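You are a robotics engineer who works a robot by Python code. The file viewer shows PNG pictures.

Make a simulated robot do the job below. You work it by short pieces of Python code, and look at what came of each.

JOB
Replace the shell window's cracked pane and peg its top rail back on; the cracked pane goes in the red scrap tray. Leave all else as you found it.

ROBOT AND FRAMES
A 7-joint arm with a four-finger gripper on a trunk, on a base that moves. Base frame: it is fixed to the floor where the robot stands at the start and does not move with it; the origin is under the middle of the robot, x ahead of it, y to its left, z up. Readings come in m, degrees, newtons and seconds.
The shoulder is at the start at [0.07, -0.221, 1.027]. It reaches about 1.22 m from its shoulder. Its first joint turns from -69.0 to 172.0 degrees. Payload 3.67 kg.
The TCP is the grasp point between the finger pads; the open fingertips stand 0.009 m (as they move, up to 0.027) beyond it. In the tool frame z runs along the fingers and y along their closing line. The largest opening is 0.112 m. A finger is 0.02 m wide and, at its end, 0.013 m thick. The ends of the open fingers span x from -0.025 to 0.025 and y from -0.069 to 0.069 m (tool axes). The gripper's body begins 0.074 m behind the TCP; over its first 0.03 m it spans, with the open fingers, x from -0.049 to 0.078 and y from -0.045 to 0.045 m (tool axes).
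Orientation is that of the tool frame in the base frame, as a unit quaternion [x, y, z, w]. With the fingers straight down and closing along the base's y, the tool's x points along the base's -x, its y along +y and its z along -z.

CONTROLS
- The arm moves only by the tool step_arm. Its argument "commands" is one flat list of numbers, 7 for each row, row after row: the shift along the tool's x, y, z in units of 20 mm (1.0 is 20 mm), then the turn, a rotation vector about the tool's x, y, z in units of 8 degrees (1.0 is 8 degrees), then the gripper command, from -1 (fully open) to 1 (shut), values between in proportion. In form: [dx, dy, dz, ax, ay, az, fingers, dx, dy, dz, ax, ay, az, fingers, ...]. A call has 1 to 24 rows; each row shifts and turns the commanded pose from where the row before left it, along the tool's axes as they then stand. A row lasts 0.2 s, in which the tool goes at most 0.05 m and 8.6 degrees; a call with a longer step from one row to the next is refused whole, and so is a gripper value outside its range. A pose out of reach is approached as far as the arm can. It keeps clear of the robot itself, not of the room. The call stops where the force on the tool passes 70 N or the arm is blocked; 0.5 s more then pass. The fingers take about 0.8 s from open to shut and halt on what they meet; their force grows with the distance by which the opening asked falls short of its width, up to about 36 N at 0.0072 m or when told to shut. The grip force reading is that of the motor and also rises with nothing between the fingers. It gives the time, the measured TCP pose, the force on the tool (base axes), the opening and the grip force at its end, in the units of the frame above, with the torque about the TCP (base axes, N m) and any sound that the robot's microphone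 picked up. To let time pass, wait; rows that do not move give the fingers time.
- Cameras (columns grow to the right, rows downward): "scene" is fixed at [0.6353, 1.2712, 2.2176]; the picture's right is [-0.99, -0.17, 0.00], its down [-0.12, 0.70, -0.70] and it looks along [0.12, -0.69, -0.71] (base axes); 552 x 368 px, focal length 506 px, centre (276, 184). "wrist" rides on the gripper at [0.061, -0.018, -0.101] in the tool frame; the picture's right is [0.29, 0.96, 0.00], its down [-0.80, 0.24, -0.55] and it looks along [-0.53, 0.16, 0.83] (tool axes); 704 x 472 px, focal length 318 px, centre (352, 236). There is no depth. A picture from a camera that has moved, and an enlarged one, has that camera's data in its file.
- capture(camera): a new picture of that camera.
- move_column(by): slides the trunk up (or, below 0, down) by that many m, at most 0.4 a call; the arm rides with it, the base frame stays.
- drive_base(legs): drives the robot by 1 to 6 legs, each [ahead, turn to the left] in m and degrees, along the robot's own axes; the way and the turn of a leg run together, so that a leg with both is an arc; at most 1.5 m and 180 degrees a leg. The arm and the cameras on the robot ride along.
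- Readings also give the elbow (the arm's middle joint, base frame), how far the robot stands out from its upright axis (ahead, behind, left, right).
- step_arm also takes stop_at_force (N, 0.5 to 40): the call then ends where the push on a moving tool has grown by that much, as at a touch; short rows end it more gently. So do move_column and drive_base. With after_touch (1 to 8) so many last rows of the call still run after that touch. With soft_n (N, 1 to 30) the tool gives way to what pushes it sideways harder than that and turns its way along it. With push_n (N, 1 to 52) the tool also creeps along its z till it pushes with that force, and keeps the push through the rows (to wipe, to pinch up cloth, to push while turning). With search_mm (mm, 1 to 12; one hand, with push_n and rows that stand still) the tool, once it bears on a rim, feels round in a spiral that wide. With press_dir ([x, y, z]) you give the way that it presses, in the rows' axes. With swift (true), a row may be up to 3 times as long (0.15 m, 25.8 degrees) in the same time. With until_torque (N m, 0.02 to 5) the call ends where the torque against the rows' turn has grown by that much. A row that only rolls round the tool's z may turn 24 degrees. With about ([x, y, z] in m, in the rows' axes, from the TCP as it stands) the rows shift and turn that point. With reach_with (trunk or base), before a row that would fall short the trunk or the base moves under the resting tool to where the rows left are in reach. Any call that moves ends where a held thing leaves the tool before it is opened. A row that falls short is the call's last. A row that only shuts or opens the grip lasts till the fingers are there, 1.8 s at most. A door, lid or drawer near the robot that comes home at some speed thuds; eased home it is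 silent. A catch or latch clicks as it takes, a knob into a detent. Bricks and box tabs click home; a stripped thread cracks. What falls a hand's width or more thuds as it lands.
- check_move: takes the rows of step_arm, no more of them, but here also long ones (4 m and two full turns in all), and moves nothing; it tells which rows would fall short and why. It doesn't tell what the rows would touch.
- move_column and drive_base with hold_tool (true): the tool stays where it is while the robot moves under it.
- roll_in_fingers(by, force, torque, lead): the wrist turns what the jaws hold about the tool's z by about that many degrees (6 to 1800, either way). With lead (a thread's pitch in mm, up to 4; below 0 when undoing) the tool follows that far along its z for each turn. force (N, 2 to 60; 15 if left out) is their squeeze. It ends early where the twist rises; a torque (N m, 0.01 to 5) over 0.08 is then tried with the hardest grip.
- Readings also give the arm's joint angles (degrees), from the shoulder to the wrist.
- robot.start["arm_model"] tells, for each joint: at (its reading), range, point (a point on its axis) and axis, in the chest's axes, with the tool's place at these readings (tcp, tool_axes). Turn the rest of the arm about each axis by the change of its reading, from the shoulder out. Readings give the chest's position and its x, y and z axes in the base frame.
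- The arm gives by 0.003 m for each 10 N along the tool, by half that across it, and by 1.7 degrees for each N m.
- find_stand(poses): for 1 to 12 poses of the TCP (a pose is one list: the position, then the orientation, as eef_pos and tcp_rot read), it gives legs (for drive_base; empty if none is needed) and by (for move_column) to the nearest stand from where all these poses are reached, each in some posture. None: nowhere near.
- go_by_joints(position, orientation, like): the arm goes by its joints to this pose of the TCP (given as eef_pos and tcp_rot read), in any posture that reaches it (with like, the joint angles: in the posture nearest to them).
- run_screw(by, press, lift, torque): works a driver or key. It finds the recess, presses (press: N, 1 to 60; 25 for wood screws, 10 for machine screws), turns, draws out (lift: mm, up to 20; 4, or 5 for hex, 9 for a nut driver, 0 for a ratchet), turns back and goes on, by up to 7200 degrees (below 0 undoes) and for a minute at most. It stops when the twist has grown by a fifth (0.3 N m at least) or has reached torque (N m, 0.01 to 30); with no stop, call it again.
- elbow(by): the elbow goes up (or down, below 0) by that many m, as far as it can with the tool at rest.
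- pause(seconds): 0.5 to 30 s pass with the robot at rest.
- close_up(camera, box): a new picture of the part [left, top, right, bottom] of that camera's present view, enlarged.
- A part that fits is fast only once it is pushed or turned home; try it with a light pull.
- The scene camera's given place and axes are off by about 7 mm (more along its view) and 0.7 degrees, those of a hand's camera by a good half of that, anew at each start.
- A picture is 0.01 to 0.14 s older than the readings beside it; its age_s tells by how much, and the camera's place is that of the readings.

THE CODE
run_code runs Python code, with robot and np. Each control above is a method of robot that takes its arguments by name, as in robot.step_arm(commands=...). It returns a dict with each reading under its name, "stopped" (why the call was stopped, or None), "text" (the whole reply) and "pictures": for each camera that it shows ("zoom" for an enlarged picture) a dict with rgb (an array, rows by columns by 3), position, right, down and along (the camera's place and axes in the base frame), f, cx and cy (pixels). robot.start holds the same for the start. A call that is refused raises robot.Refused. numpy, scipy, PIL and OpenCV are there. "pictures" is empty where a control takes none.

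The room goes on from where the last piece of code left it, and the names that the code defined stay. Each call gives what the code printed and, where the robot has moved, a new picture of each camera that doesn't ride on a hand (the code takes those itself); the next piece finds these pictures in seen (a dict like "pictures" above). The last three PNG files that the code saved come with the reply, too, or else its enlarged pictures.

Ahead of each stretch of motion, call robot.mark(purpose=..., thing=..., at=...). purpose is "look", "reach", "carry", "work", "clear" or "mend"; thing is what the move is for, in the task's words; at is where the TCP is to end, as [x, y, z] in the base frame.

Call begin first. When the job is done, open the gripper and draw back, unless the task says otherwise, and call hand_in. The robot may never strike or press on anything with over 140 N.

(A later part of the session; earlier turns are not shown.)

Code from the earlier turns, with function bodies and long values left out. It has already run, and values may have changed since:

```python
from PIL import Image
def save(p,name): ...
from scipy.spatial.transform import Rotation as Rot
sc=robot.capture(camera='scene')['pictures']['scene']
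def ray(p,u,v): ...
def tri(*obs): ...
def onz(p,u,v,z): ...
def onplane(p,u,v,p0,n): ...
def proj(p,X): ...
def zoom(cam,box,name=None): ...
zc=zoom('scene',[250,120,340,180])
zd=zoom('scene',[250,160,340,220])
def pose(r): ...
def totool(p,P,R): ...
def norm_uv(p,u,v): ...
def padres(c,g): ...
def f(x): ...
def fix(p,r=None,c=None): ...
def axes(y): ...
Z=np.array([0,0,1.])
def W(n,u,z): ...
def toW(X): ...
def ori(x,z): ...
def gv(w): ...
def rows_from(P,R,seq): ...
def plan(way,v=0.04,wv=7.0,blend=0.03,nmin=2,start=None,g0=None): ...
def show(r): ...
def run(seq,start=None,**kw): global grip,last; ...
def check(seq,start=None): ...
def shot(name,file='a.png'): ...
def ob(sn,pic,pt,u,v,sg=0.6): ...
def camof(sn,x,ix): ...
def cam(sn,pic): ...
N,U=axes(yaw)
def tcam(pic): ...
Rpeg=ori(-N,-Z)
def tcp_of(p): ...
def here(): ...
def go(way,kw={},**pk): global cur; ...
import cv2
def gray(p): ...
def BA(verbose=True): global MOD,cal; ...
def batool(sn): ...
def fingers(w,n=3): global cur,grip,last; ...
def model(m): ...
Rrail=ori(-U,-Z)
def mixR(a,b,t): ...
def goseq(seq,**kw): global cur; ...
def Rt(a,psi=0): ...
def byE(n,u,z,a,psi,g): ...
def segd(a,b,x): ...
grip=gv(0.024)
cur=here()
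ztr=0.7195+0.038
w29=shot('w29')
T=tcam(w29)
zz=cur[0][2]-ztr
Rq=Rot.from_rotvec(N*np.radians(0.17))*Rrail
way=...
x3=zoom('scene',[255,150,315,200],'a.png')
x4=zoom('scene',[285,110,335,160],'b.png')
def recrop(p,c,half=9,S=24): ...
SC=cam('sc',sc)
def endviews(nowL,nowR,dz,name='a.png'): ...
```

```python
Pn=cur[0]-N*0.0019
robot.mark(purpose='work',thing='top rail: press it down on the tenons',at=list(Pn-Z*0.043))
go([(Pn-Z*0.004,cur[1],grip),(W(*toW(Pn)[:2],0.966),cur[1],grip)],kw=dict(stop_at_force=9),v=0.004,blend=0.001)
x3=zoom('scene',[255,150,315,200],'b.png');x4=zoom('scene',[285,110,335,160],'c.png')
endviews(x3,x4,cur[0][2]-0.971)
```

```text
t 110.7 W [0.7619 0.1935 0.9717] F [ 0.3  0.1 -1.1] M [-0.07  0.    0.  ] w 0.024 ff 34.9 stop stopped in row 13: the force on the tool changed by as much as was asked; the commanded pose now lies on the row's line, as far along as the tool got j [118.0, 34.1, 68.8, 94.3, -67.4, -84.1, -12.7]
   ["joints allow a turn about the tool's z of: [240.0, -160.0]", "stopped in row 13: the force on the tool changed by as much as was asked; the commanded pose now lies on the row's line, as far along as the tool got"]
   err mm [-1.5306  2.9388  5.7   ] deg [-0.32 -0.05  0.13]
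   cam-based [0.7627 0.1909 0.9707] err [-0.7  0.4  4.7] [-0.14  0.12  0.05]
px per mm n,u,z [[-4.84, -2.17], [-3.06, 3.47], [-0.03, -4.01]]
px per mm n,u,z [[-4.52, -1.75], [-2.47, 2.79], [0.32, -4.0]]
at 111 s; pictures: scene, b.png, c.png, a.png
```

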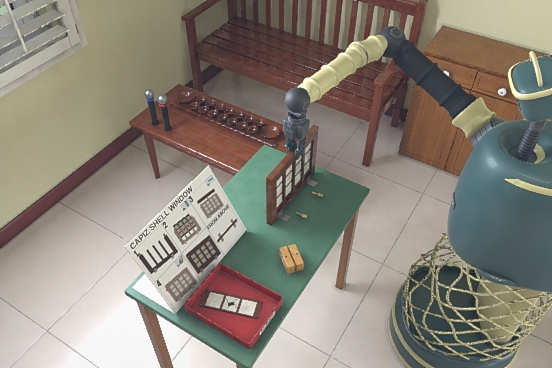

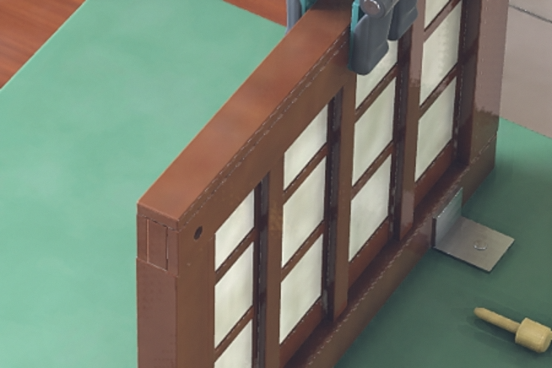

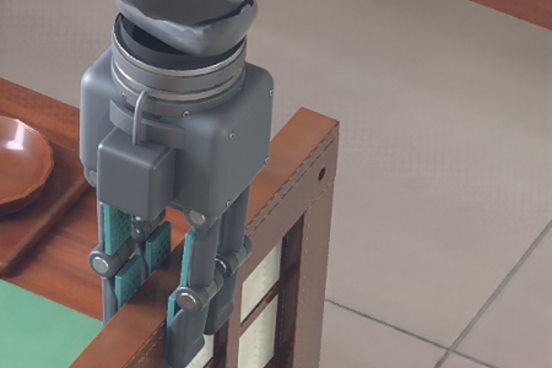

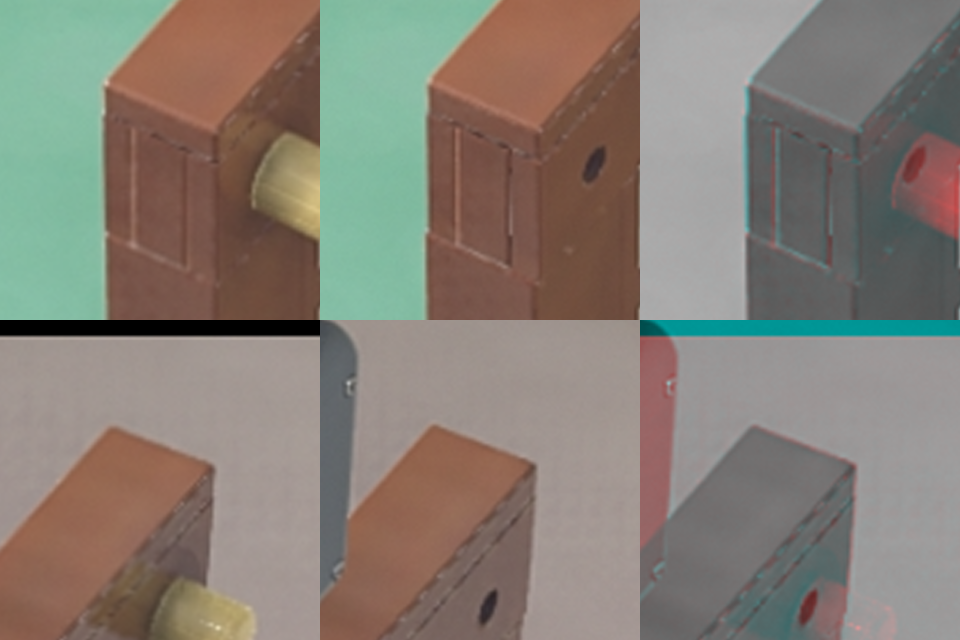

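```python
robot.mark(purpose='clear',thing='top rail',at=list(cur[0]+Z*0.055))
last=robot.step_arm(commands=[0,0,0,0,0,0,gv(0.024), 0,0,0,0,0,0,gv(0.036), 0,0,0,0,0,0,gv(0.05)]);grip=gv(0.05);show(last);cur=here()
way=[(cur[0]+Z*0.06,Rrail,gv(0.05)),(W(0.675,0.225,1.03),mixR(Rrail,Rpeg,0.3),gv(0.044)),(W(0.64,0.268,0.86),mixR(Rrail,Rpeg,0.92),gv(0.036)),(W(0.645,0.272,0.785),Rpeg,gv(0.036))]
seq=plan(way,start=cur,v=0.026,wv=6,blend=0.018);print(len(seq));check(seq,cur)
robot.mark(purpose='reach',thing='left peg on the table',at=list(W(0.6465,0.272,0.7485)))
goseq(seq);print(toW(np.array(last['elbow'])))
w31=shot('w31');y1=zoom('wrist',[280,170,400,290],'b.png');print({k:v for k,v in y1.items() if k in('f','cx','cy')})
x3=zoom('scene',[255,120,335,225],'c.png')
```

```text
t 111.7 W [0.7613 0.1936 0.9712] F [0.1 0.3 0.1] M [ 0.01 -0.01  0.01] w 0.05 ff 0.0 stop None j [118.0, 34.1, 68.8, 94.4, -67.3, -84.1, -12.7]
   ['mean force: [0.2, -0.14, -0.07]', "joints allow a turn about the tool's z of: [240.0, -160.0]"]
21
every row is in reach
t 116.4 W [0.6456 0.2739 0.7849] F [-0.2 -1.3  0.3] M [-0.02 -0.01  0.02] w 0.036 ff 0.1 stop None j [118.1, 19.9, 51.8, 104.6, -68.2, -58.9, 91.6]
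   ["joints allow a turn about the tool's z of: [130.0, -270.0]"]
   err mm [ 0.6222  1.9155 -0.1   ] deg [ 0.04 -0.22  0.35]
   cam-based [0.6452 0.2719 0.784 ] err [ 0.2 -0.1 -1. ] [ 0.16 -0.13  0.42]
[ 0.6213 -0.1419  1.2455]
{'f': 1250.3, 'cx': 399.2, 'cy': 259.6}
at 116 s; pictures: scene, a.png, b.png, c.png
```

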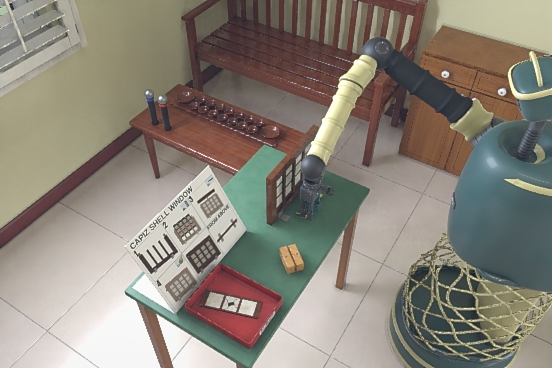

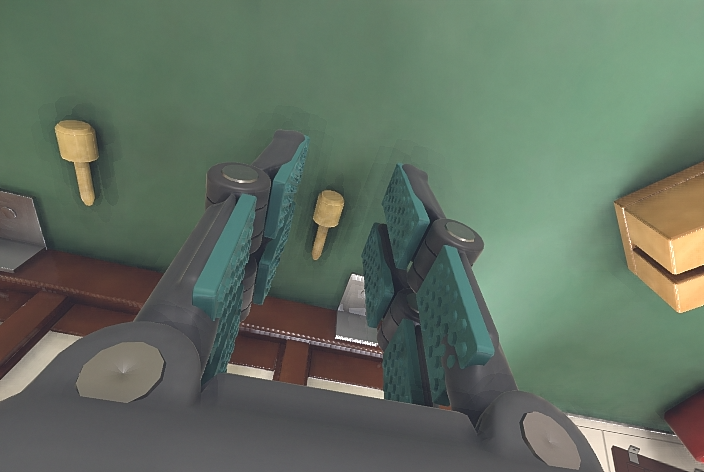

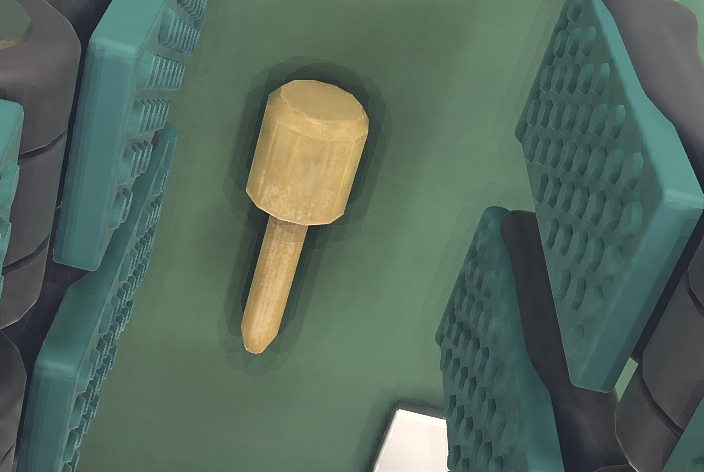

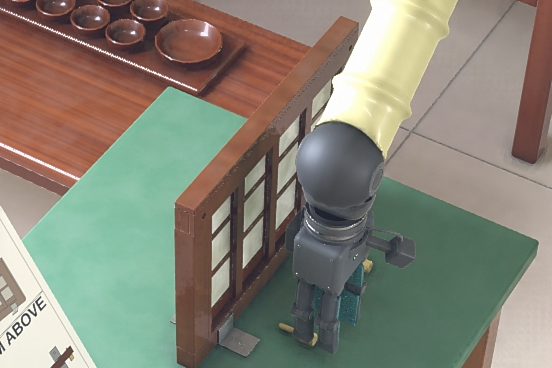

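```python
F=fix(y1);e=onz(F,322,101,0.7268);tp=onz(F,253,349,0.7268);print(toW(e),toW(tp))
y2=zoom('wrist',[30,110,130,215],'c.png');print({k:v for k,v in y2.items() if k in('f','cx','cy')})
ew=toW(e)
go([(W(ew[0]-0.0112,ew[1],0.7488),Rpeg,gv(0.028))],kw=dict(stop_at_force=2.5),v=0.005,blend=0.002)
k7=zoom('wrist',[280,205,400,325],'b.png')
```

```text
[0.6574 0.2708 0.7268] [0.7024 0.2715 0.7268]
{'f': 1428.9, 'cx': 1574.7, 'cy': 566.4}
t 118.7 W [0.6429 0.2698 0.7497] F [ 0.1  0.7 -0.2] M [-0.07  0.03 -0.03] w 0.0284 ff 0.2 stop None j [116.0, 19.4, 50.0, 104.6, -70.3, -56.3, 93.3]
   ["joints allow a turn about the tool's z of: [130.0, -270.0]"]
   err mm [-3.3126 -1.0109  0.9   ] deg [-0.09 -0.13 -0.34]
   cam-based [0.6438 0.2678 0.75  ] err [-2.4 -3.   1.2] [ 0.04 -0.21 -0.42]
at 119 s; pictures: scene, c.png, b.png
```

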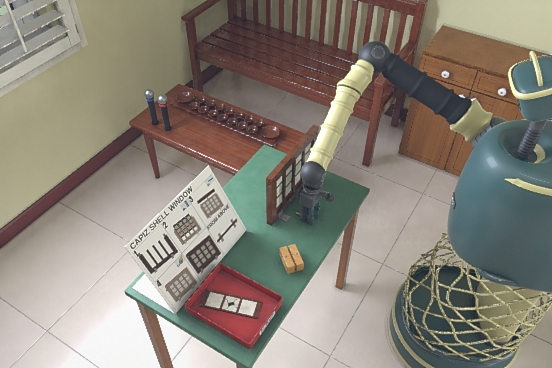

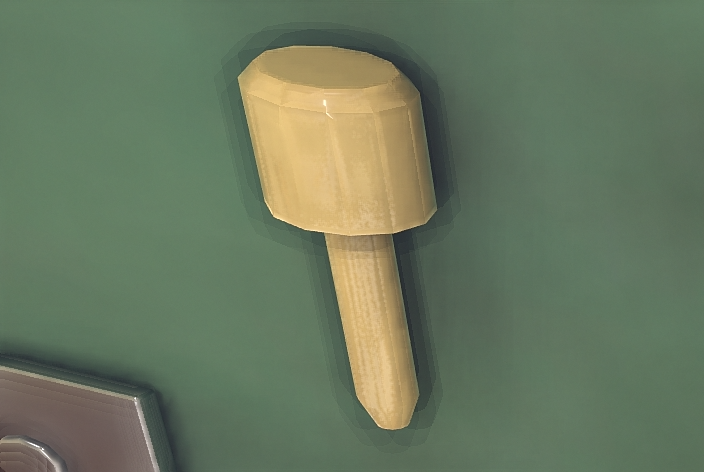

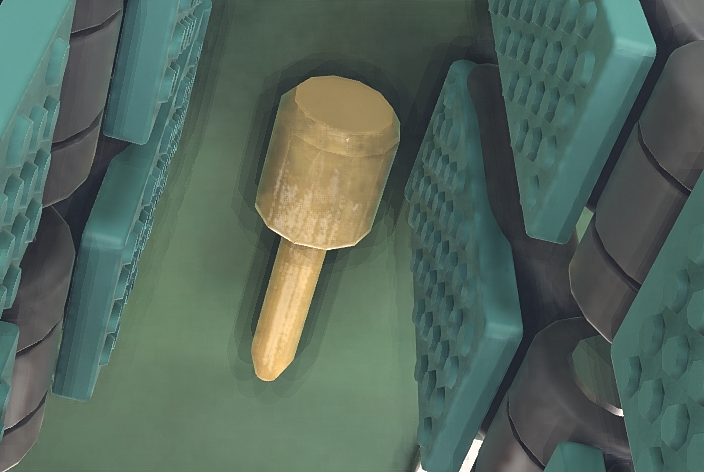

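```python
zz=cur[0][2]-0.7268
e=onplane(tcam(k7),344,105,[0,0,zz],[0,0,1]);tp=onplane(tcam(k7),266,377,[0,0,zz],[0,0,1]);print(e,tp)
Pn=cur[0]+U*e[1]*0.9+N*(-0.012-e[0])-Z*0.0015;Rn=Rot.from_rotvec(Z*np.radians(0.3))*cur[1]
goseq([(Pn,Rn,gv(w)) for w in(0.026,0.02,0.013,0.006,0.006)])
k8=zoom('wrist',[280,205,400,325],'b.png')
```

```text
[-0.0121  0.0032  0.0232] [-0.0574  0.0045  0.0232]
t 120.2 W [0.6461 0.2728 0.7489] F [-0.2 -0.2  1.3] M [-0.04 -0.01  0.01] w 0.015 ff 32.4 stop None j [115.8, 19.1, 50.1, 104.2, -70.2, -56.3, 92.7]
   ['mean force: [-0.13, -0.01, 0.52]', "joints allow a turn about the tool's z of: [130.0, -270.0]"]
   err mm [2.1884 2.094  0.3568] deg [-0.14  0.08  0.25]
   cam-based [0.6458 0.2719 0.7478] err [ 1.9  1.2 -0.7] [-0.06  0.03  0.36]
at 120 s; pictures: scene, b.png
```

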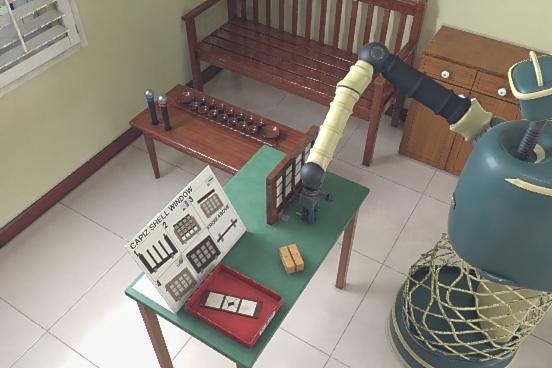

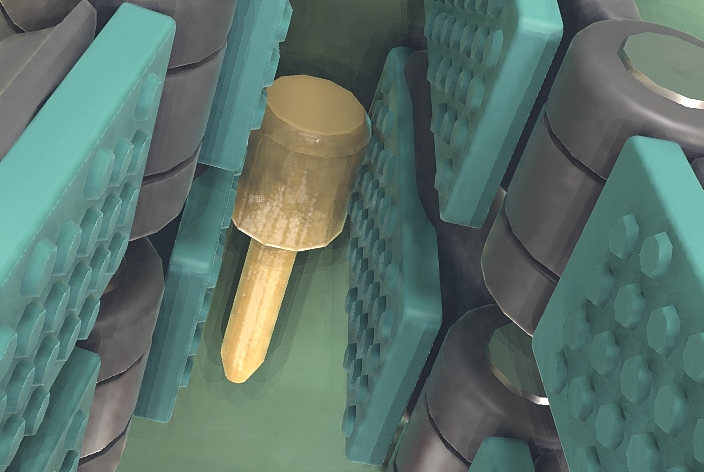

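```python
T=tcam(k8);pz=cur[0][2]-0.7268
pe=onplane(T,317,104,[0,0,pz],[0,0,1]);ptip=onplane(T,237,379,[0,0,pz],[0,0,1]);print(pe,ptip)
robot.mark(purpose='carry',thing='left peg: to its hole in the top rail',at=list(W(0.688,0.3583,0.968)))
way=[(cur[0]+Z*0.035-N*0.002,Rpeg,grip),(W(0.644,0.33,0.92),Rpeg,grip),(W(0.662,0.3583,0.968),Rpeg,grip)]
seq=plan(way,start=cur,v=0.026,blend=0.015)[:-1]+[(W(n,0.3583,0.968),Rpeg,grip) for n in(0.668,0.678,0.684,0.687)]
goseq(seq)
w32=shot('w32');z7=zoom('wrist',[280,265,345,330],'b.png');print({k:v for k,v in z7.items() if k in('f','cx','cy')})
z8=zoom('scene',[258,165,298,195],'c.png');print({k:v for k,v in z8.items() if k in('f','cx','cy')})
```

```text
[-0.0114 -0.      0.021 ] [-0.0566  0.0005  0.021 ]
t 123.3 W [0.6877 0.3614 0.9683] F [ 1.1 -0.3 -0.8] M [-0.01  0.01  0.  ] w 0.015 ff 32.5 stop None j [123.3, 14.1, 60.8, 86.7, -55.4, -75.0, 82.0]
   ["joints allow a turn about the tool's z of: [120.0, -260.0]"]
   err mm [0.6595 3.0583 0.3   ] deg [ 0.    0.   -0.23]
   cam-based [0.689  0.3596 0.9682] err [2.  1.3 0.2] [ 0.05 -0.01 -0.11]
{'f': 2308.2, 'cx': 638.8, 'cy': -210.6}
{'f': 6201.2, 'cx': 251.5, 'cy': 233.1}
at 123 s; pictures: scene, a.png, b.png, c.png
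```

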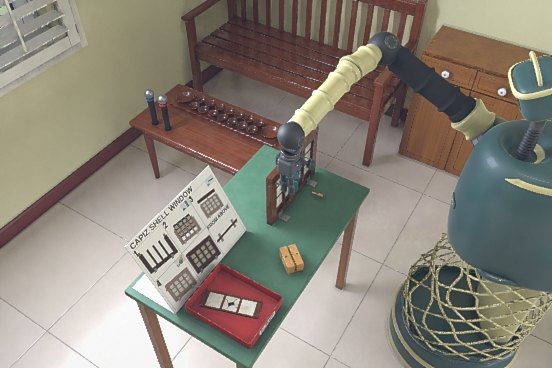

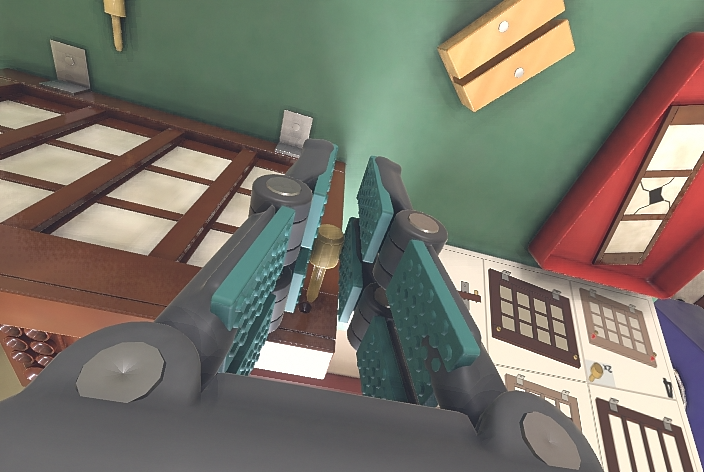

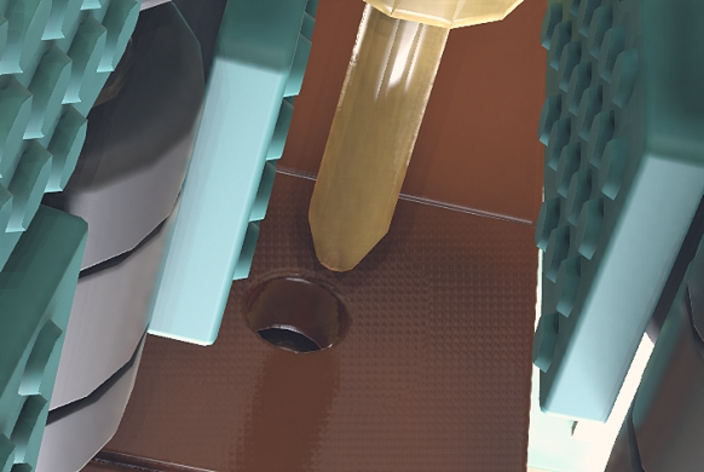

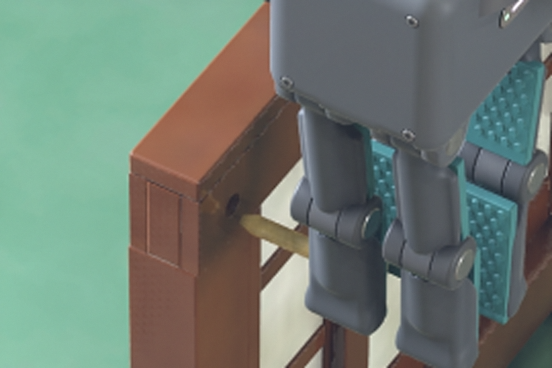

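```python
def offset(pw,tipw,holew,ps,tips,holes,X):
    F=fix(pw);S=cam('sc',ps)
    Jw=np.array([(proj(F,X+v*0.001)-proj(F,X)) for v in(N,U,Z)]).T;Js=np.array([(proj(S,X+v*0.001)-proj(S,X)) for v in(N,U,Z)]).T
    A=np.vstack([Jw/3,Js/1.5]);b=np.r_[(np.array(holew)-tipw)/3,(np.array(holes)-tips)/1.5]
    d=np.linalg.lstsq(A,b,rcond=None)[0];print('offset mm n,u,z',d.round(1),'res',(A@d-b).round(1),'sd',np.sqrt(np.diag(np.linalg.inv(A.T@A))).round(1));return d
d=offset(z7,(339,262),(297,315),z8,(243,220),(233,205),W(0.748,0.358,0.947))
print('hole on face',toW(onplane(fix(z7),297,315,N*0.7504,N)),'tip',toW(cur[0]+cur[1].apply(onplane(tcam(z7),339,262,[0,0,0.021],[0,0,1]))))
```

```text
offset mm n,u,z [ 4.5 -2.   1.6] res [-0.2  0.2  0.2  0.5] sd [0.5 0.2 0.5]
hole on face [0.7504 0.3581 0.9484] tip [0.7454 0.36   0.9472]
at 123 s; pictures: none, as the robot has not moved
```

```python
Pn=cur[0]-U*0.0018+Z*0.0012
robot.mark(purpose='work',thing='left peg: push it home through rail and tenon',at=list(W(0.7228,0.358,0.969)))
seq=[(Pn+N*d,cur[1],grip) for d in(0.0005,0.0015,0.003,0.005,0.008,0.011,0.014,0.017,0.02)]
goseq(seq,stop_at_force=6)
z7=zoom('wrist',[280,205,400,325],'b.png');z8=zoom('scene',[258,165,298,195],'c.png')
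```

```text
t 125.4 W [0.7064 0.3587 0.9699] F [-0.5  0.5  1. ] M [ 0.03 -0.03  0.01] w 0.0144 ff 32.3 stop None j [122.4, 14.3, 60.8, 84.5, -55.8, -75.9, 80.2]
   ["joints allow a turn about the tool's z of: [120.0, -260.0]"]
   err mm [-2.6255  0.9357  0.4762] deg [-0.05  0.01  0.01]
   cam-based [0.7063 0.3566 0.9694] err [-2.8 -1.2 -0. ] [0.02 0.01 0.  ]
at 125 s; pictures: scene, b.png, c.png
```

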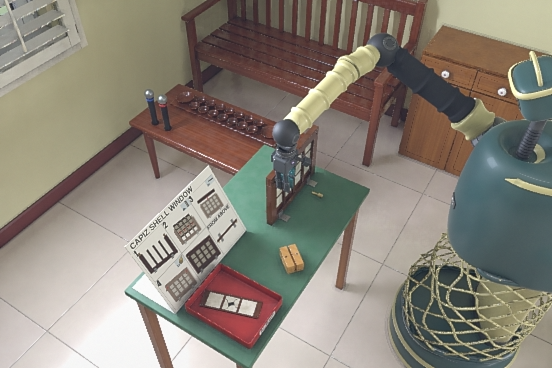

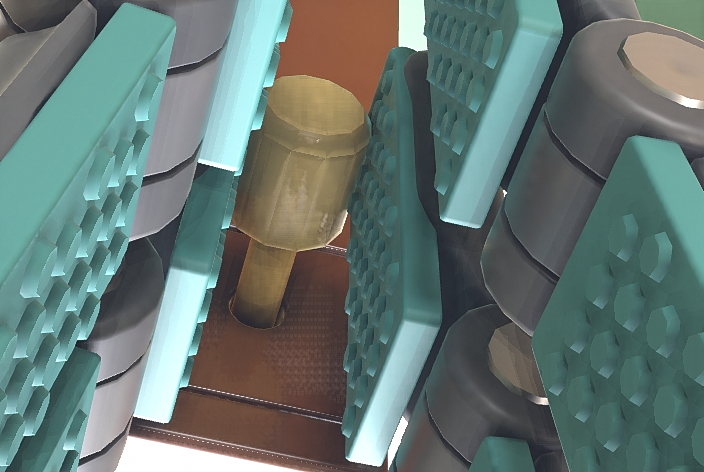

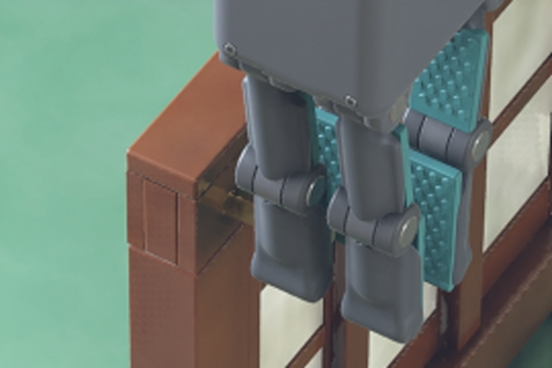

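```python
Pn=cur[0]+U*0.0006-Z*0.0003
seq=[(Pn+N*d,cur[1],grip) for d in(0.003,0.006,0.009,0.012,0.014,0.016,0.018,0.0195,0.021,0.0225,0.024)]
goseq(seq,stop_at_force=12)
z7=zoom('wrist',[280,205,400,325],'b.png');z8=zoom('scene',[258,165,298,195],'c.png')
```

```text
t 128.0 W [0.7221 0.3598 0.9699] F [-1.7  1.2  0.4] M [0.04 0.02 0.  ] w 0.0144 ff 32.2 stop stopped in row 10: the force on the tool changed by as much as was asked; the commanded pose now lies on the row's line, as far along as the tool got j [121.9, 13.9, 60.3, 81.9, -55.0, -76.5, 78.1]
   ["joints allow a turn about the tool's z of: [130.0, -260.0]", "stopped in row 10: the force on the tool changed by as much as was asked; the commanded pose now lies on the row's line, as far along as the tool got"]
   err mm [-8.1901  2.6044  0.7863] deg [-0.16  0.44 -0.01]
   cam-based [0.7219 0.3585 0.97  ] err [-8.3  1.3  0.9] [-0.16  0.4  -0.12]
at 128 s; pictures: scene, b.png, c.png
```

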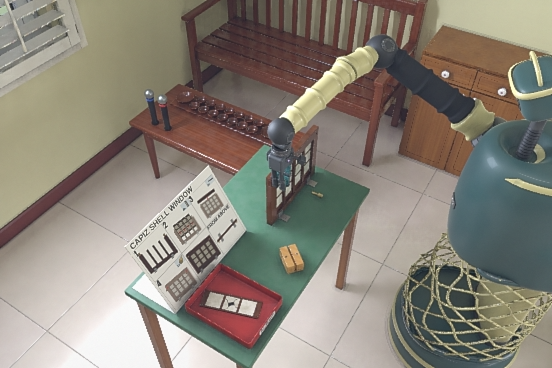

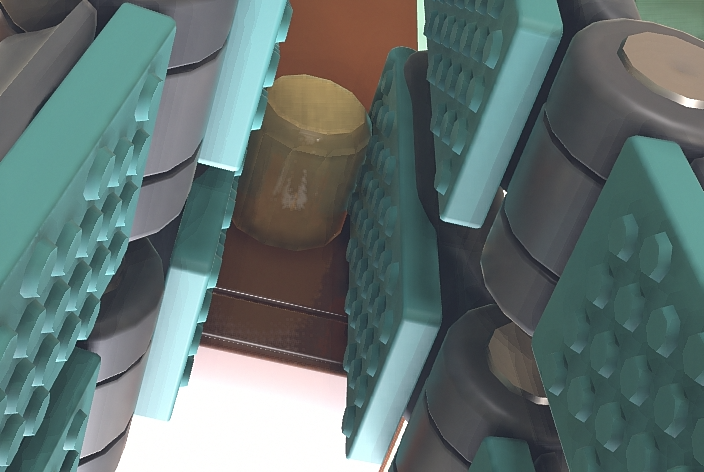

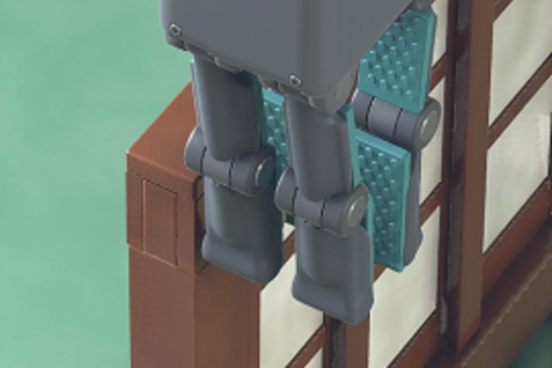

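```python
robot.mark(purpose='clear',thing='left peg',at=list(cur[0]-N*0.04))
last=robot.step_arm(commands=[0,0,0,0,0,0,gv(0.013), 0,0,0,0,0,0,gv(0.022), 0,0,0,0,0,0,gv(0.036)]);grip=gv(0.036);show(last);cur=here()
z7=zoom('wrist',[280,205,400,325],'a.png')
F=fix(y2);eR=toW(onz(F,326,66,0.7268));print(eR,toW(onz(F,393,425,0.7268)))
way=[(cur[0]-N*0.04,Rpeg,grip),(W(0.644,0.30,0.945),Rpeg,grip),(W(0.644,eR[1]+0.005,0.83),Rpeg,grip),(W(0.645,eR[1],0.782),Rpeg,grip)]
robot.mark(purpose='reach',thing='right peg on the table',at=list(W(eR[0]-0.0115,eR[1],0.7485)))
go(way,v=0.026,blend=0.015)
w33=shot('w33',None);y1=zoom('wrist',[280,170,400,290],'b.png');z8=zoom('scene',[258,165,298,195],'c.png')
```

```text
t 129.1 W [0.724  0.3598 0.9694] F [ 0.3 -0.3 -0.3] M [-0.04 -0.03  0.03] w 0.036 ff 0.1 stop None j [121.9, 13.9, 60.2, 81.9, -55.1, -76.3, 78.1]
   ['mean force: [-0.36, 0.4, 0.11]', "joints allow a turn about the tool's z of: [130.0, -260.0]"]
[0.6569 0.143  0.7268] [0.7019 0.1433 0.7268]
t 133.2 W [0.6459 0.1432 0.7843] F [ 0.1 -0.4  0.6] M [-0.04 -0.04  0.03] w 0.036 ff 0.0 stop None j [122.7, 32.9, 46.3, 116.4, -73.8, -57.9, 90.5]
   ["joints allow a turn about the tool's z of: [150.0, -260.0]"]
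   err mm [0.8786 0.1293 2.3   ] deg [-0.07 -0.25  0.35]
   cam-based [0.6444 0.1424 0.7835] err [-0.6 -0.6  1.5] [-0.06 -0.33  0.28]
at 133 s; pictures: scene, a.png, b.png, c.png
```

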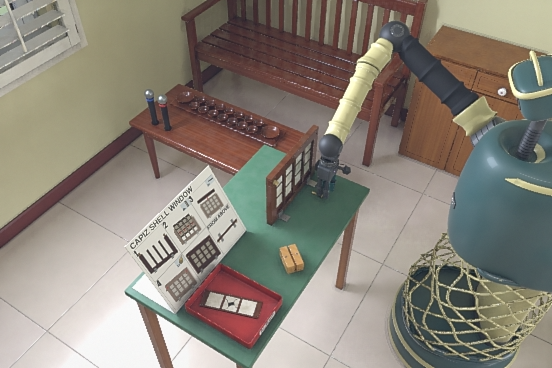

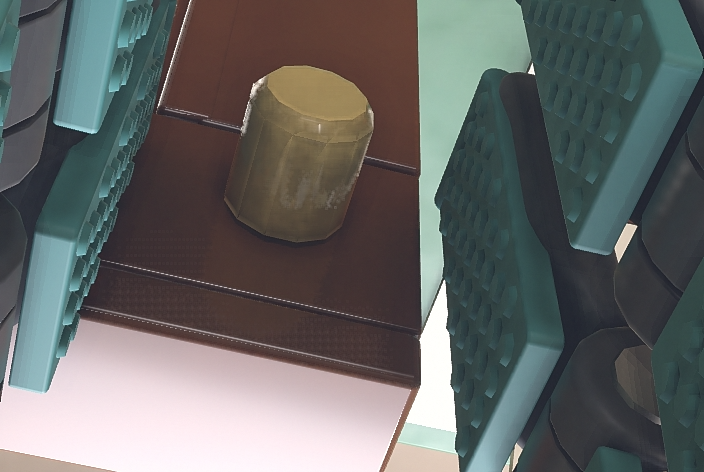

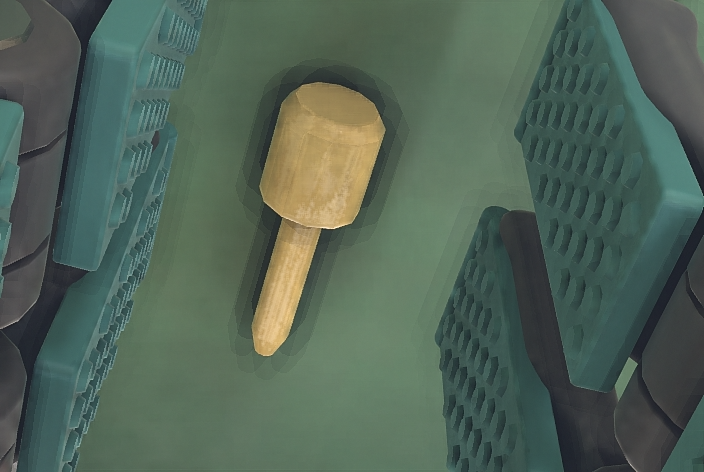

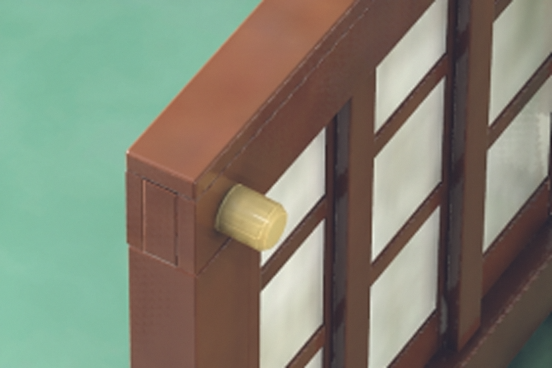

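```python
F=fix(y1);ew=toW(onz(F,337,104,0.7268));print(ew,toW(onz(F,265,351,0.7268)))
go([(W(ew[0]-0.0115,ew[1],0.7488),Rpeg,gv(0.028))],kw=dict(stop_at_force=2.5),v=0.005,blend=0.002)
k7=zoom('wrist',[280,205,400,325],'b.png')
```

```text
[0.6565 0.1431 0.7268] [0.7014 0.1435 0.7268]
t 135.1 W [0.6445 0.1459 0.7474] F [ 0.3 -0.2 -0.2] M [ 0.04 -0.01  0.01] w 0.0285 ff 0.0 stop None j [120.1, 31.8, 44.8, 115.8, -76.3, -55.3, 92.0]
   ["joints allow a turn about the tool's z of: [160.0, -260.0]"]
   err mm [-0.4452  2.7637 -1.4   ] deg [-0.05 -0.36 -0.1 ]
   cam-based [0.6459 0.1437 0.7469] err [ 0.9  0.7 -1.9] [ 0.02 -0.17  0.03]
at 135 s; pictures: scene, b.png
```

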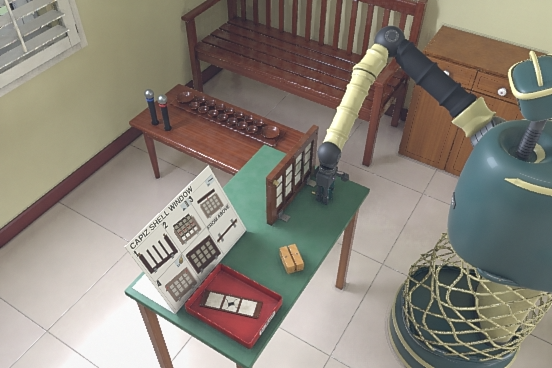

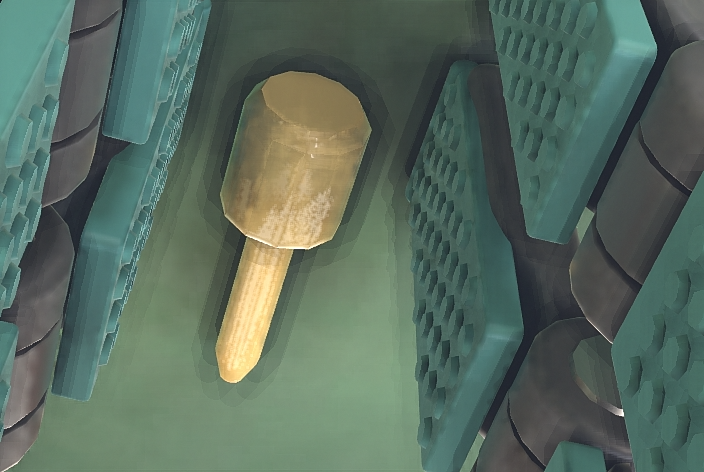

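```python
Pn=cur[0]+Z*0.0006
goseq([(Pn,cur[1],gv(w)) for w in(0.02,0.013,0.006,0.006)])
k8=zoom('wrist',[280,205,400,325],'a.png');pz=cur[0][2]-0.7268;print(pz)
if abs(last['gripper_width']-0.0147)<0.0015:
    zi=0.9484+pz
    robot.mark(purpose='carry',thing='right peg: to its hole in the top rail',at=list(W(0.688,0.0503,zi)))
    way=[(cur[0]+Z*0.035-N*0.002,Rpeg,grip),(W(0.644,0.075,0.92),Rpeg,grip),(W(0.662,0.0503,zi),Rpeg,grip)]
    seq=plan(way,start=cur,v=0.026,blend=0.015)[:-1]+[(W(n,0.0503,zi),Rpeg,grip) for n in(0.668,0.678,0.684,0.687)]
    goseq(seq)
    z7=zoom('wrist',[280,265,345,330],'b.png');z8=zoom('scene',[298,120,338,150],'c.png')
```

```text
t 136.9 W [0.6457 0.1449 0.7477] F [-0.3 -0.1 -0.3] M [ 0.02 -0.    0.  ] w 0.0148 ff 32.3 stop None j [120.1, 31.9, 44.8, 115.8, -76.2, -55.2, 91.8]
   ['mean force: [-0.17, 0.25, 0.62]', "joints allow a turn about the tool's z of: [160.0, -260.0]"]
   err mm [-0.1988  1.1771  0.2156] deg [ 0.02 -0.06 -0.12]
   cam-based [0.6462 0.1432 0.7484] err [ 0.3 -0.6  0.9] [0.09 0.01 0.02]
0.021599918068853752
t 140.0 W [0.6877 0.0517 0.971 ] F [-0.6 -0.  -0.6] M [ 0.01  0.02 -0.01] w 0.0148 ff 33.0 stop None j [137.6, 44.8, 48.7, 113.6, -61.4, -75.3, 75.4]
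   ["joints allow a turn about the tool's z of: [170.0, -250.0]"]
   err mm [0.6638 1.3884 1.0001] deg [-0.29  0.29  0.01]
   cam-based [0.6884 0.0511 0.9707] err [1.4 0.8 0.7] [-0.17  0.24  0.02]
at 140 s; pictures: scene, a.png, b.png, c.png
```

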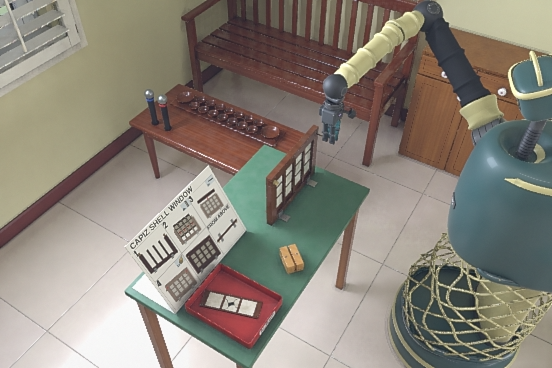

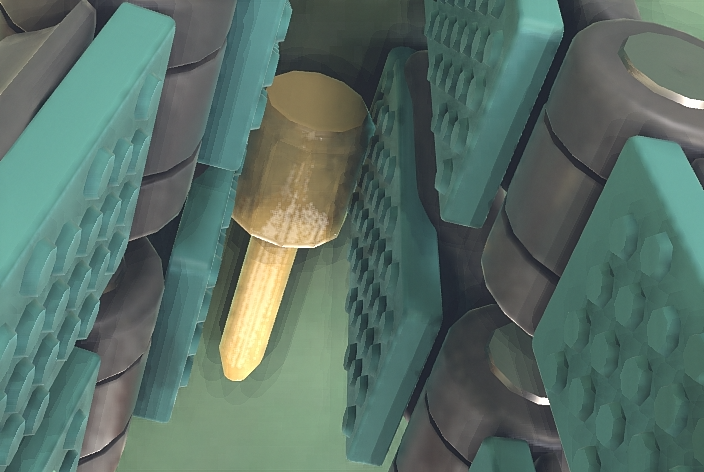

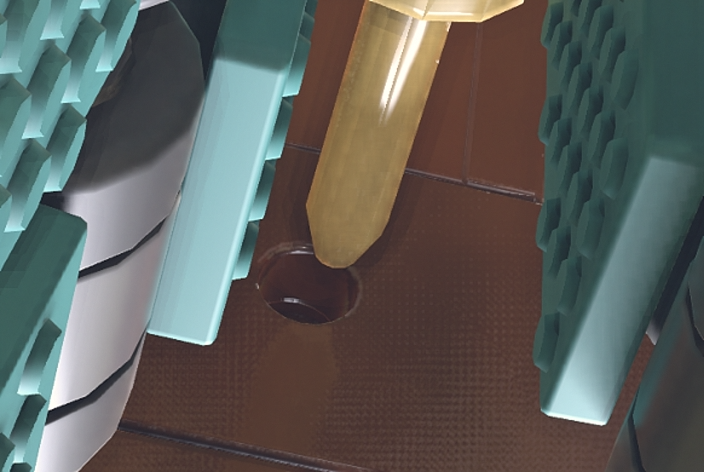

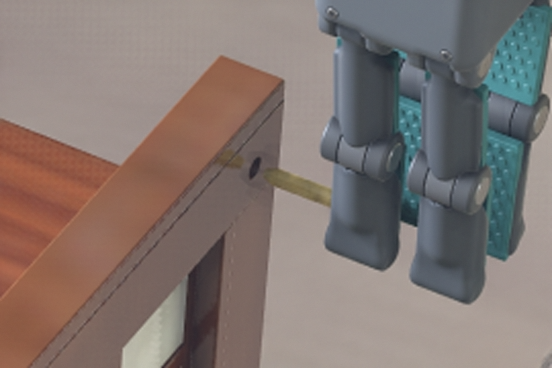

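```python
d=offset(z7,(336,258),(310,286),z8,(268,176),(255,168),W(0.748,0.05,0.948))
print('hole on face',toW(onplane(fix(z7),310,286,N*0.7504,N)),'tip',toW(cur[0]+cur[1].apply(onplane(tcam(z7),336,258,[0,0,pz],[0,0,1]))))
Pn=cur[0]+U*d[1]*0.0008+Z*d[2]*0.0008
robot.mark(purpose='work',thing='right peg: push it home through rail and tenon',at=list(W(0.7228,0.05,0.969)))
seq=[(Pn+N*dd,cur[1],grip) for dd in(0.0005,0.0015,0.003,0.005,0.008,0.011,0.014,0.017,0.02)]
goseq(seq,stop_at_force=6)
z7=zoom('wrist',[280,205,400,325],'b.png');z8=zoom('scene',[298,120,338,150],'c.png')
```

```text
offset mm n,u,z [ 4.7 -1.2 -1. ] res [-0.5  0.9  1.   2.2] sd [0.5 0.2 0.5]
hole on face [0.7504 0.0503 0.9468] tip [0.745  0.0513 0.9488]
t 142.2 W [0.7078 0.0525 0.9702] F [-0.3 -0.7  0.1] M [ 0.02 -0.01 -0.02] w 0.0148 ff 33.0 stop None j [136.4, 44.7, 48.9, 111.3, -61.8, -75.7, 73.6]
   ["joints allow a turn about the tool's z of: [170.0, -250.0]"]
   err mm [-0.6087  2.3863  0.3249] deg [ 0.01 -0.04  0.1 ]
   cam-based [0.7083 0.0503 0.9684] err [-0.1  0.1 -1.5] [ 0.   -0.06  0.01]
at 142 s; pictures: scene, b.png, c.png
```

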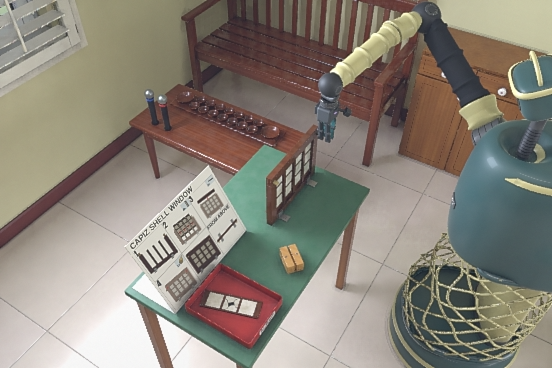

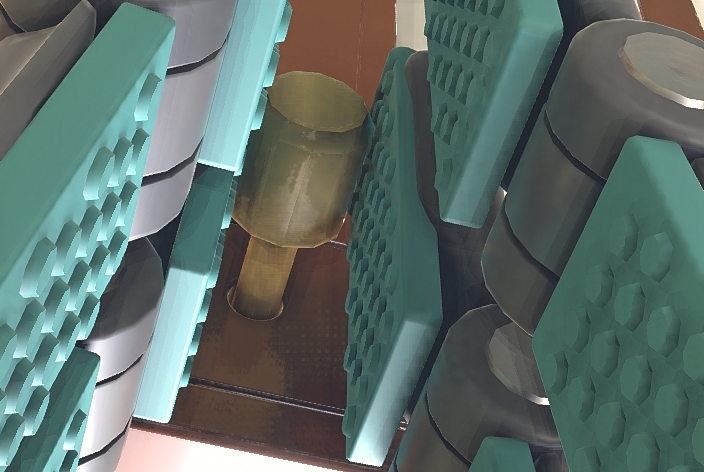

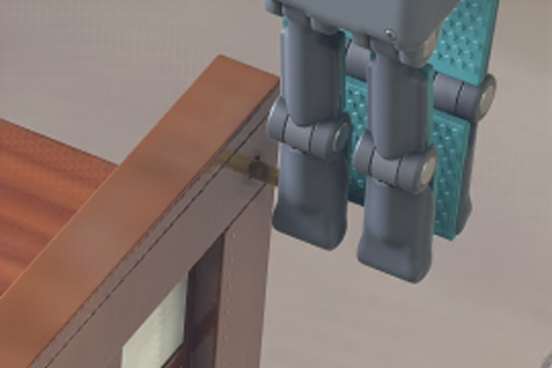

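```python
seq=[(cur[0]+N*dd,cur[1],grip) for dd in(0.003,0.006,0.009,0.012,0.014,0.016,0.0175,0.019,0.0205,0.022)]
goseq(seq,stop_at_force=12)
z7=zoom('wrist',[280,205,400,325],'b.png');z8=zoom('scene',[298,120,338,150],'c.png')
```

```text
t 144.6 W [0.7231 0.0514 0.9696] F [-4.  -1.9 -0.2] M [-0.04  0.01  0.  ] w 0.0148 ff 32.3 stop stopped in row 9: the force on the tool changed by as much as was asked; the commanded pose now lies on the row's line, as far along as the tool got j [135.4, 44.4, 49.2, 109.2, -61.9, -76.2, 72.2]
   ["joints allow a turn about the tool's z of: [170.0, -250.0]", "stopped in row 9: the force on the tool changed by as much as was asked; the commanded pose now lies on the row's line, as far along as the tool got"]
   err mm [-7.2547  1.153   1.2477] deg [ 0.01  0.02 -0.02]
   cam-based [0.7229 0.0496 0.9687] err [-7.4 -0.6  0.4] [ 0.04  0.23 -0.08]
at 145 s; pictures: scene, b.png, c.png
```

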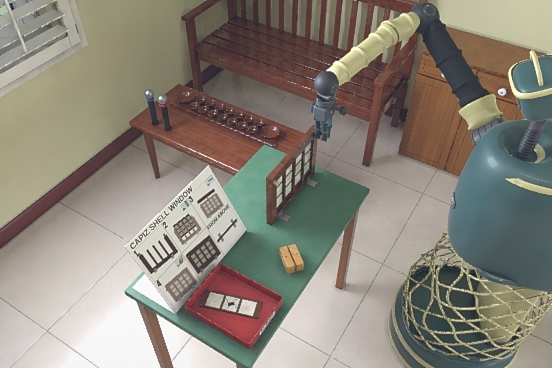

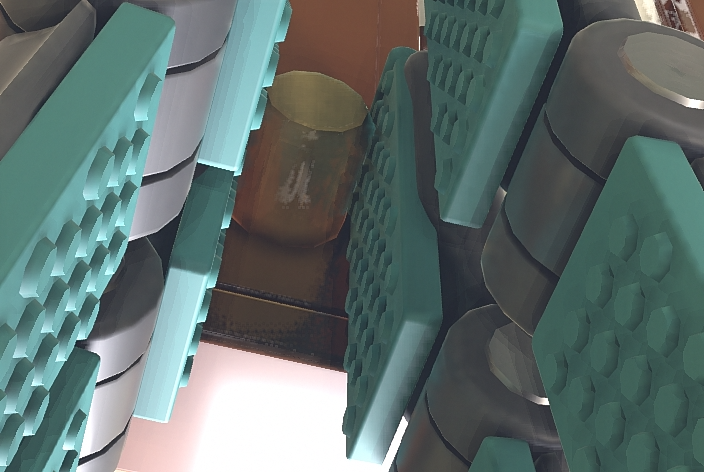

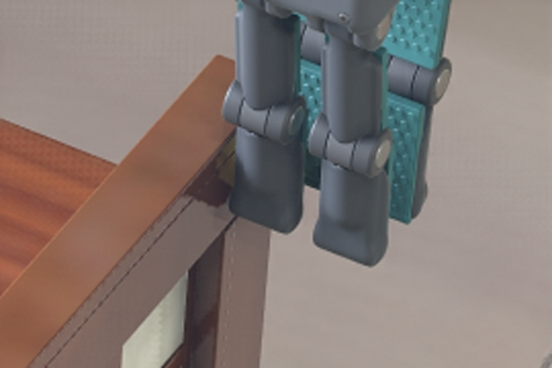

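```python
endP=W(0.63,0.05,1.09)
robot.mark(purpose='clear',thing='right peg and window',at=list(endP))
seq=[(cur[0],cur[1],gv(w)) for w in(0.013,0.022,0.036)]+plan([(cur[0]-N*0.04,Rpeg,gv(0.05)),(endP,Rpeg,-1.0)],start=cur,g0=gv(0.036),v=0.026,blend=0.015)
goseq(seq)
w34=shot('w34','c.png')
fL=zoom('scene',[250,160,340,220]);fR=zoom('scene',[250,120,340,180])
rows=[]
for X,ref,now in[(W(0.752,0.368,0.955),zd,fL),(W(0.752,0.04,0.955),zc,fR)]:
    A=recrop(ref,proj(SC,X),10,16);B=recrop(now,proj(SC,X),10,16)
    rows.append(np.hstack([A,B,np.dstack([cv2.cvtColor(A,cv2.COLOR_RGB2GRAY)]+[cv2.cvtColor(B,cv2.COLOR_RGB2GRAY)]*2)]))
Image.fromarray(np.vstack(rows)).save('a.png')
zoom('scene',[170,115,380,355],'b.png');
```

```text
t 147.9 W [0.6302 0.0509 1.0905] F [-0.6  0.1  0.3] M [-0.   -0.02  0.02] w 0.1116 ff 0.1 stop None j [146.6, 45.2, 53.9, 114.8, -53.1, -83.8, 77.6]
   ["joints allow a turn about the tool's z of: [120.0, -260.0]"]
   err mm [0.1775 0.9321 0.5   ] deg [ 0.04 -0.22 -0.1 ]
   cam-based [0.6297 0.0484 1.091 ] err [-0.3 -1.6  1. ] [ 0.07 -0.15 -0.12]
at 148 s; pictures: scene, c.png, a.png, b.png
```

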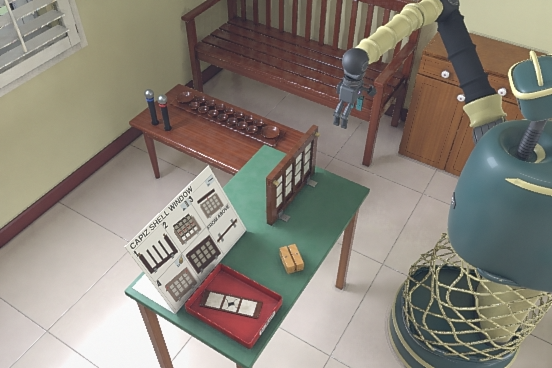

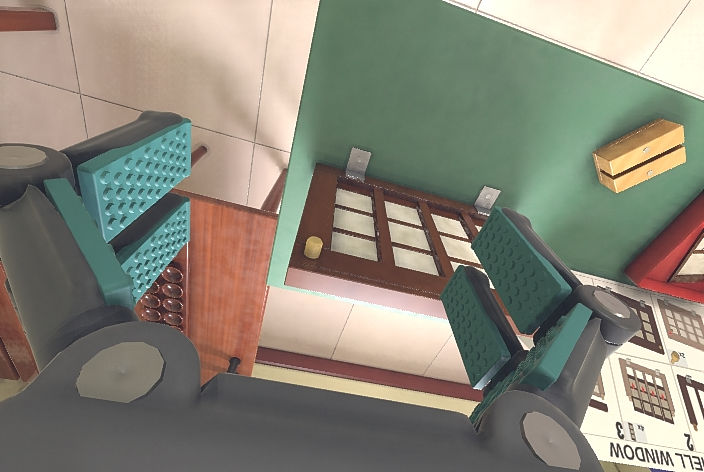

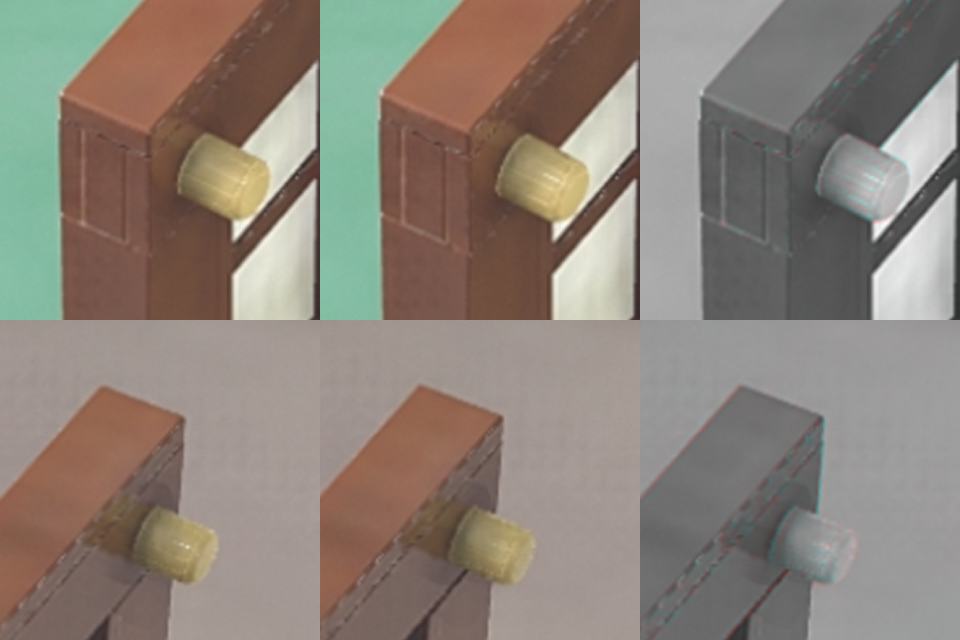

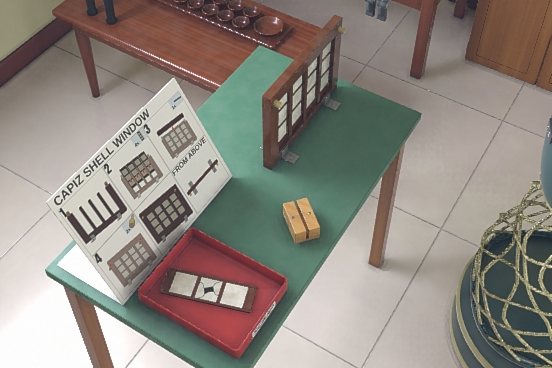

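```python
zoom('scene',[255,135,325,225],'a.png');zoom('wrist',[280,150,500,310],'b.png');zoom('scene',[180,260,290,350],'c.png');
```

```text
at 148 s; pictures: a.png, b.png, c.png
```

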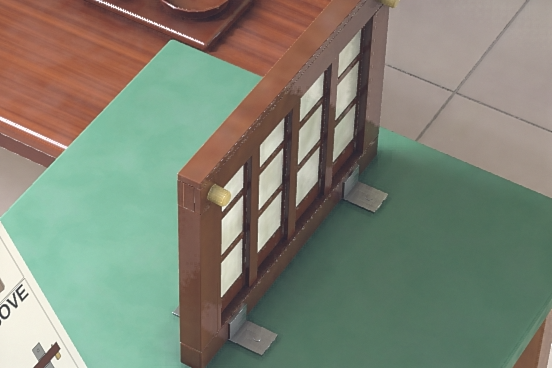

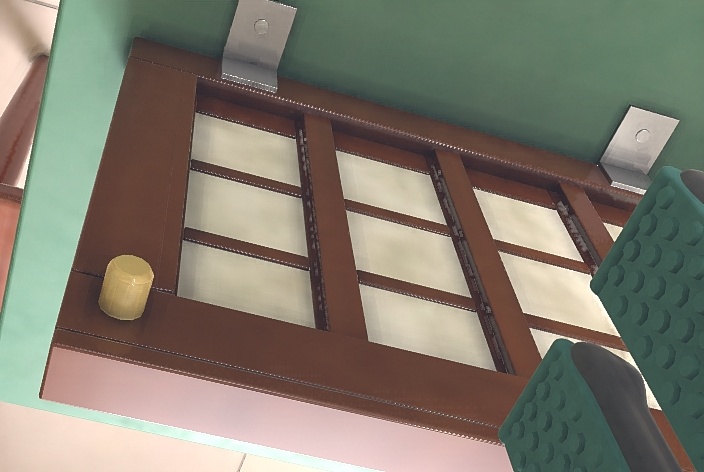

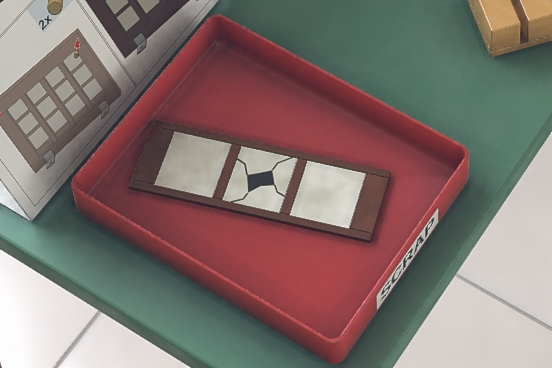

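Request:
hand_in()

```text
Handed in.
```

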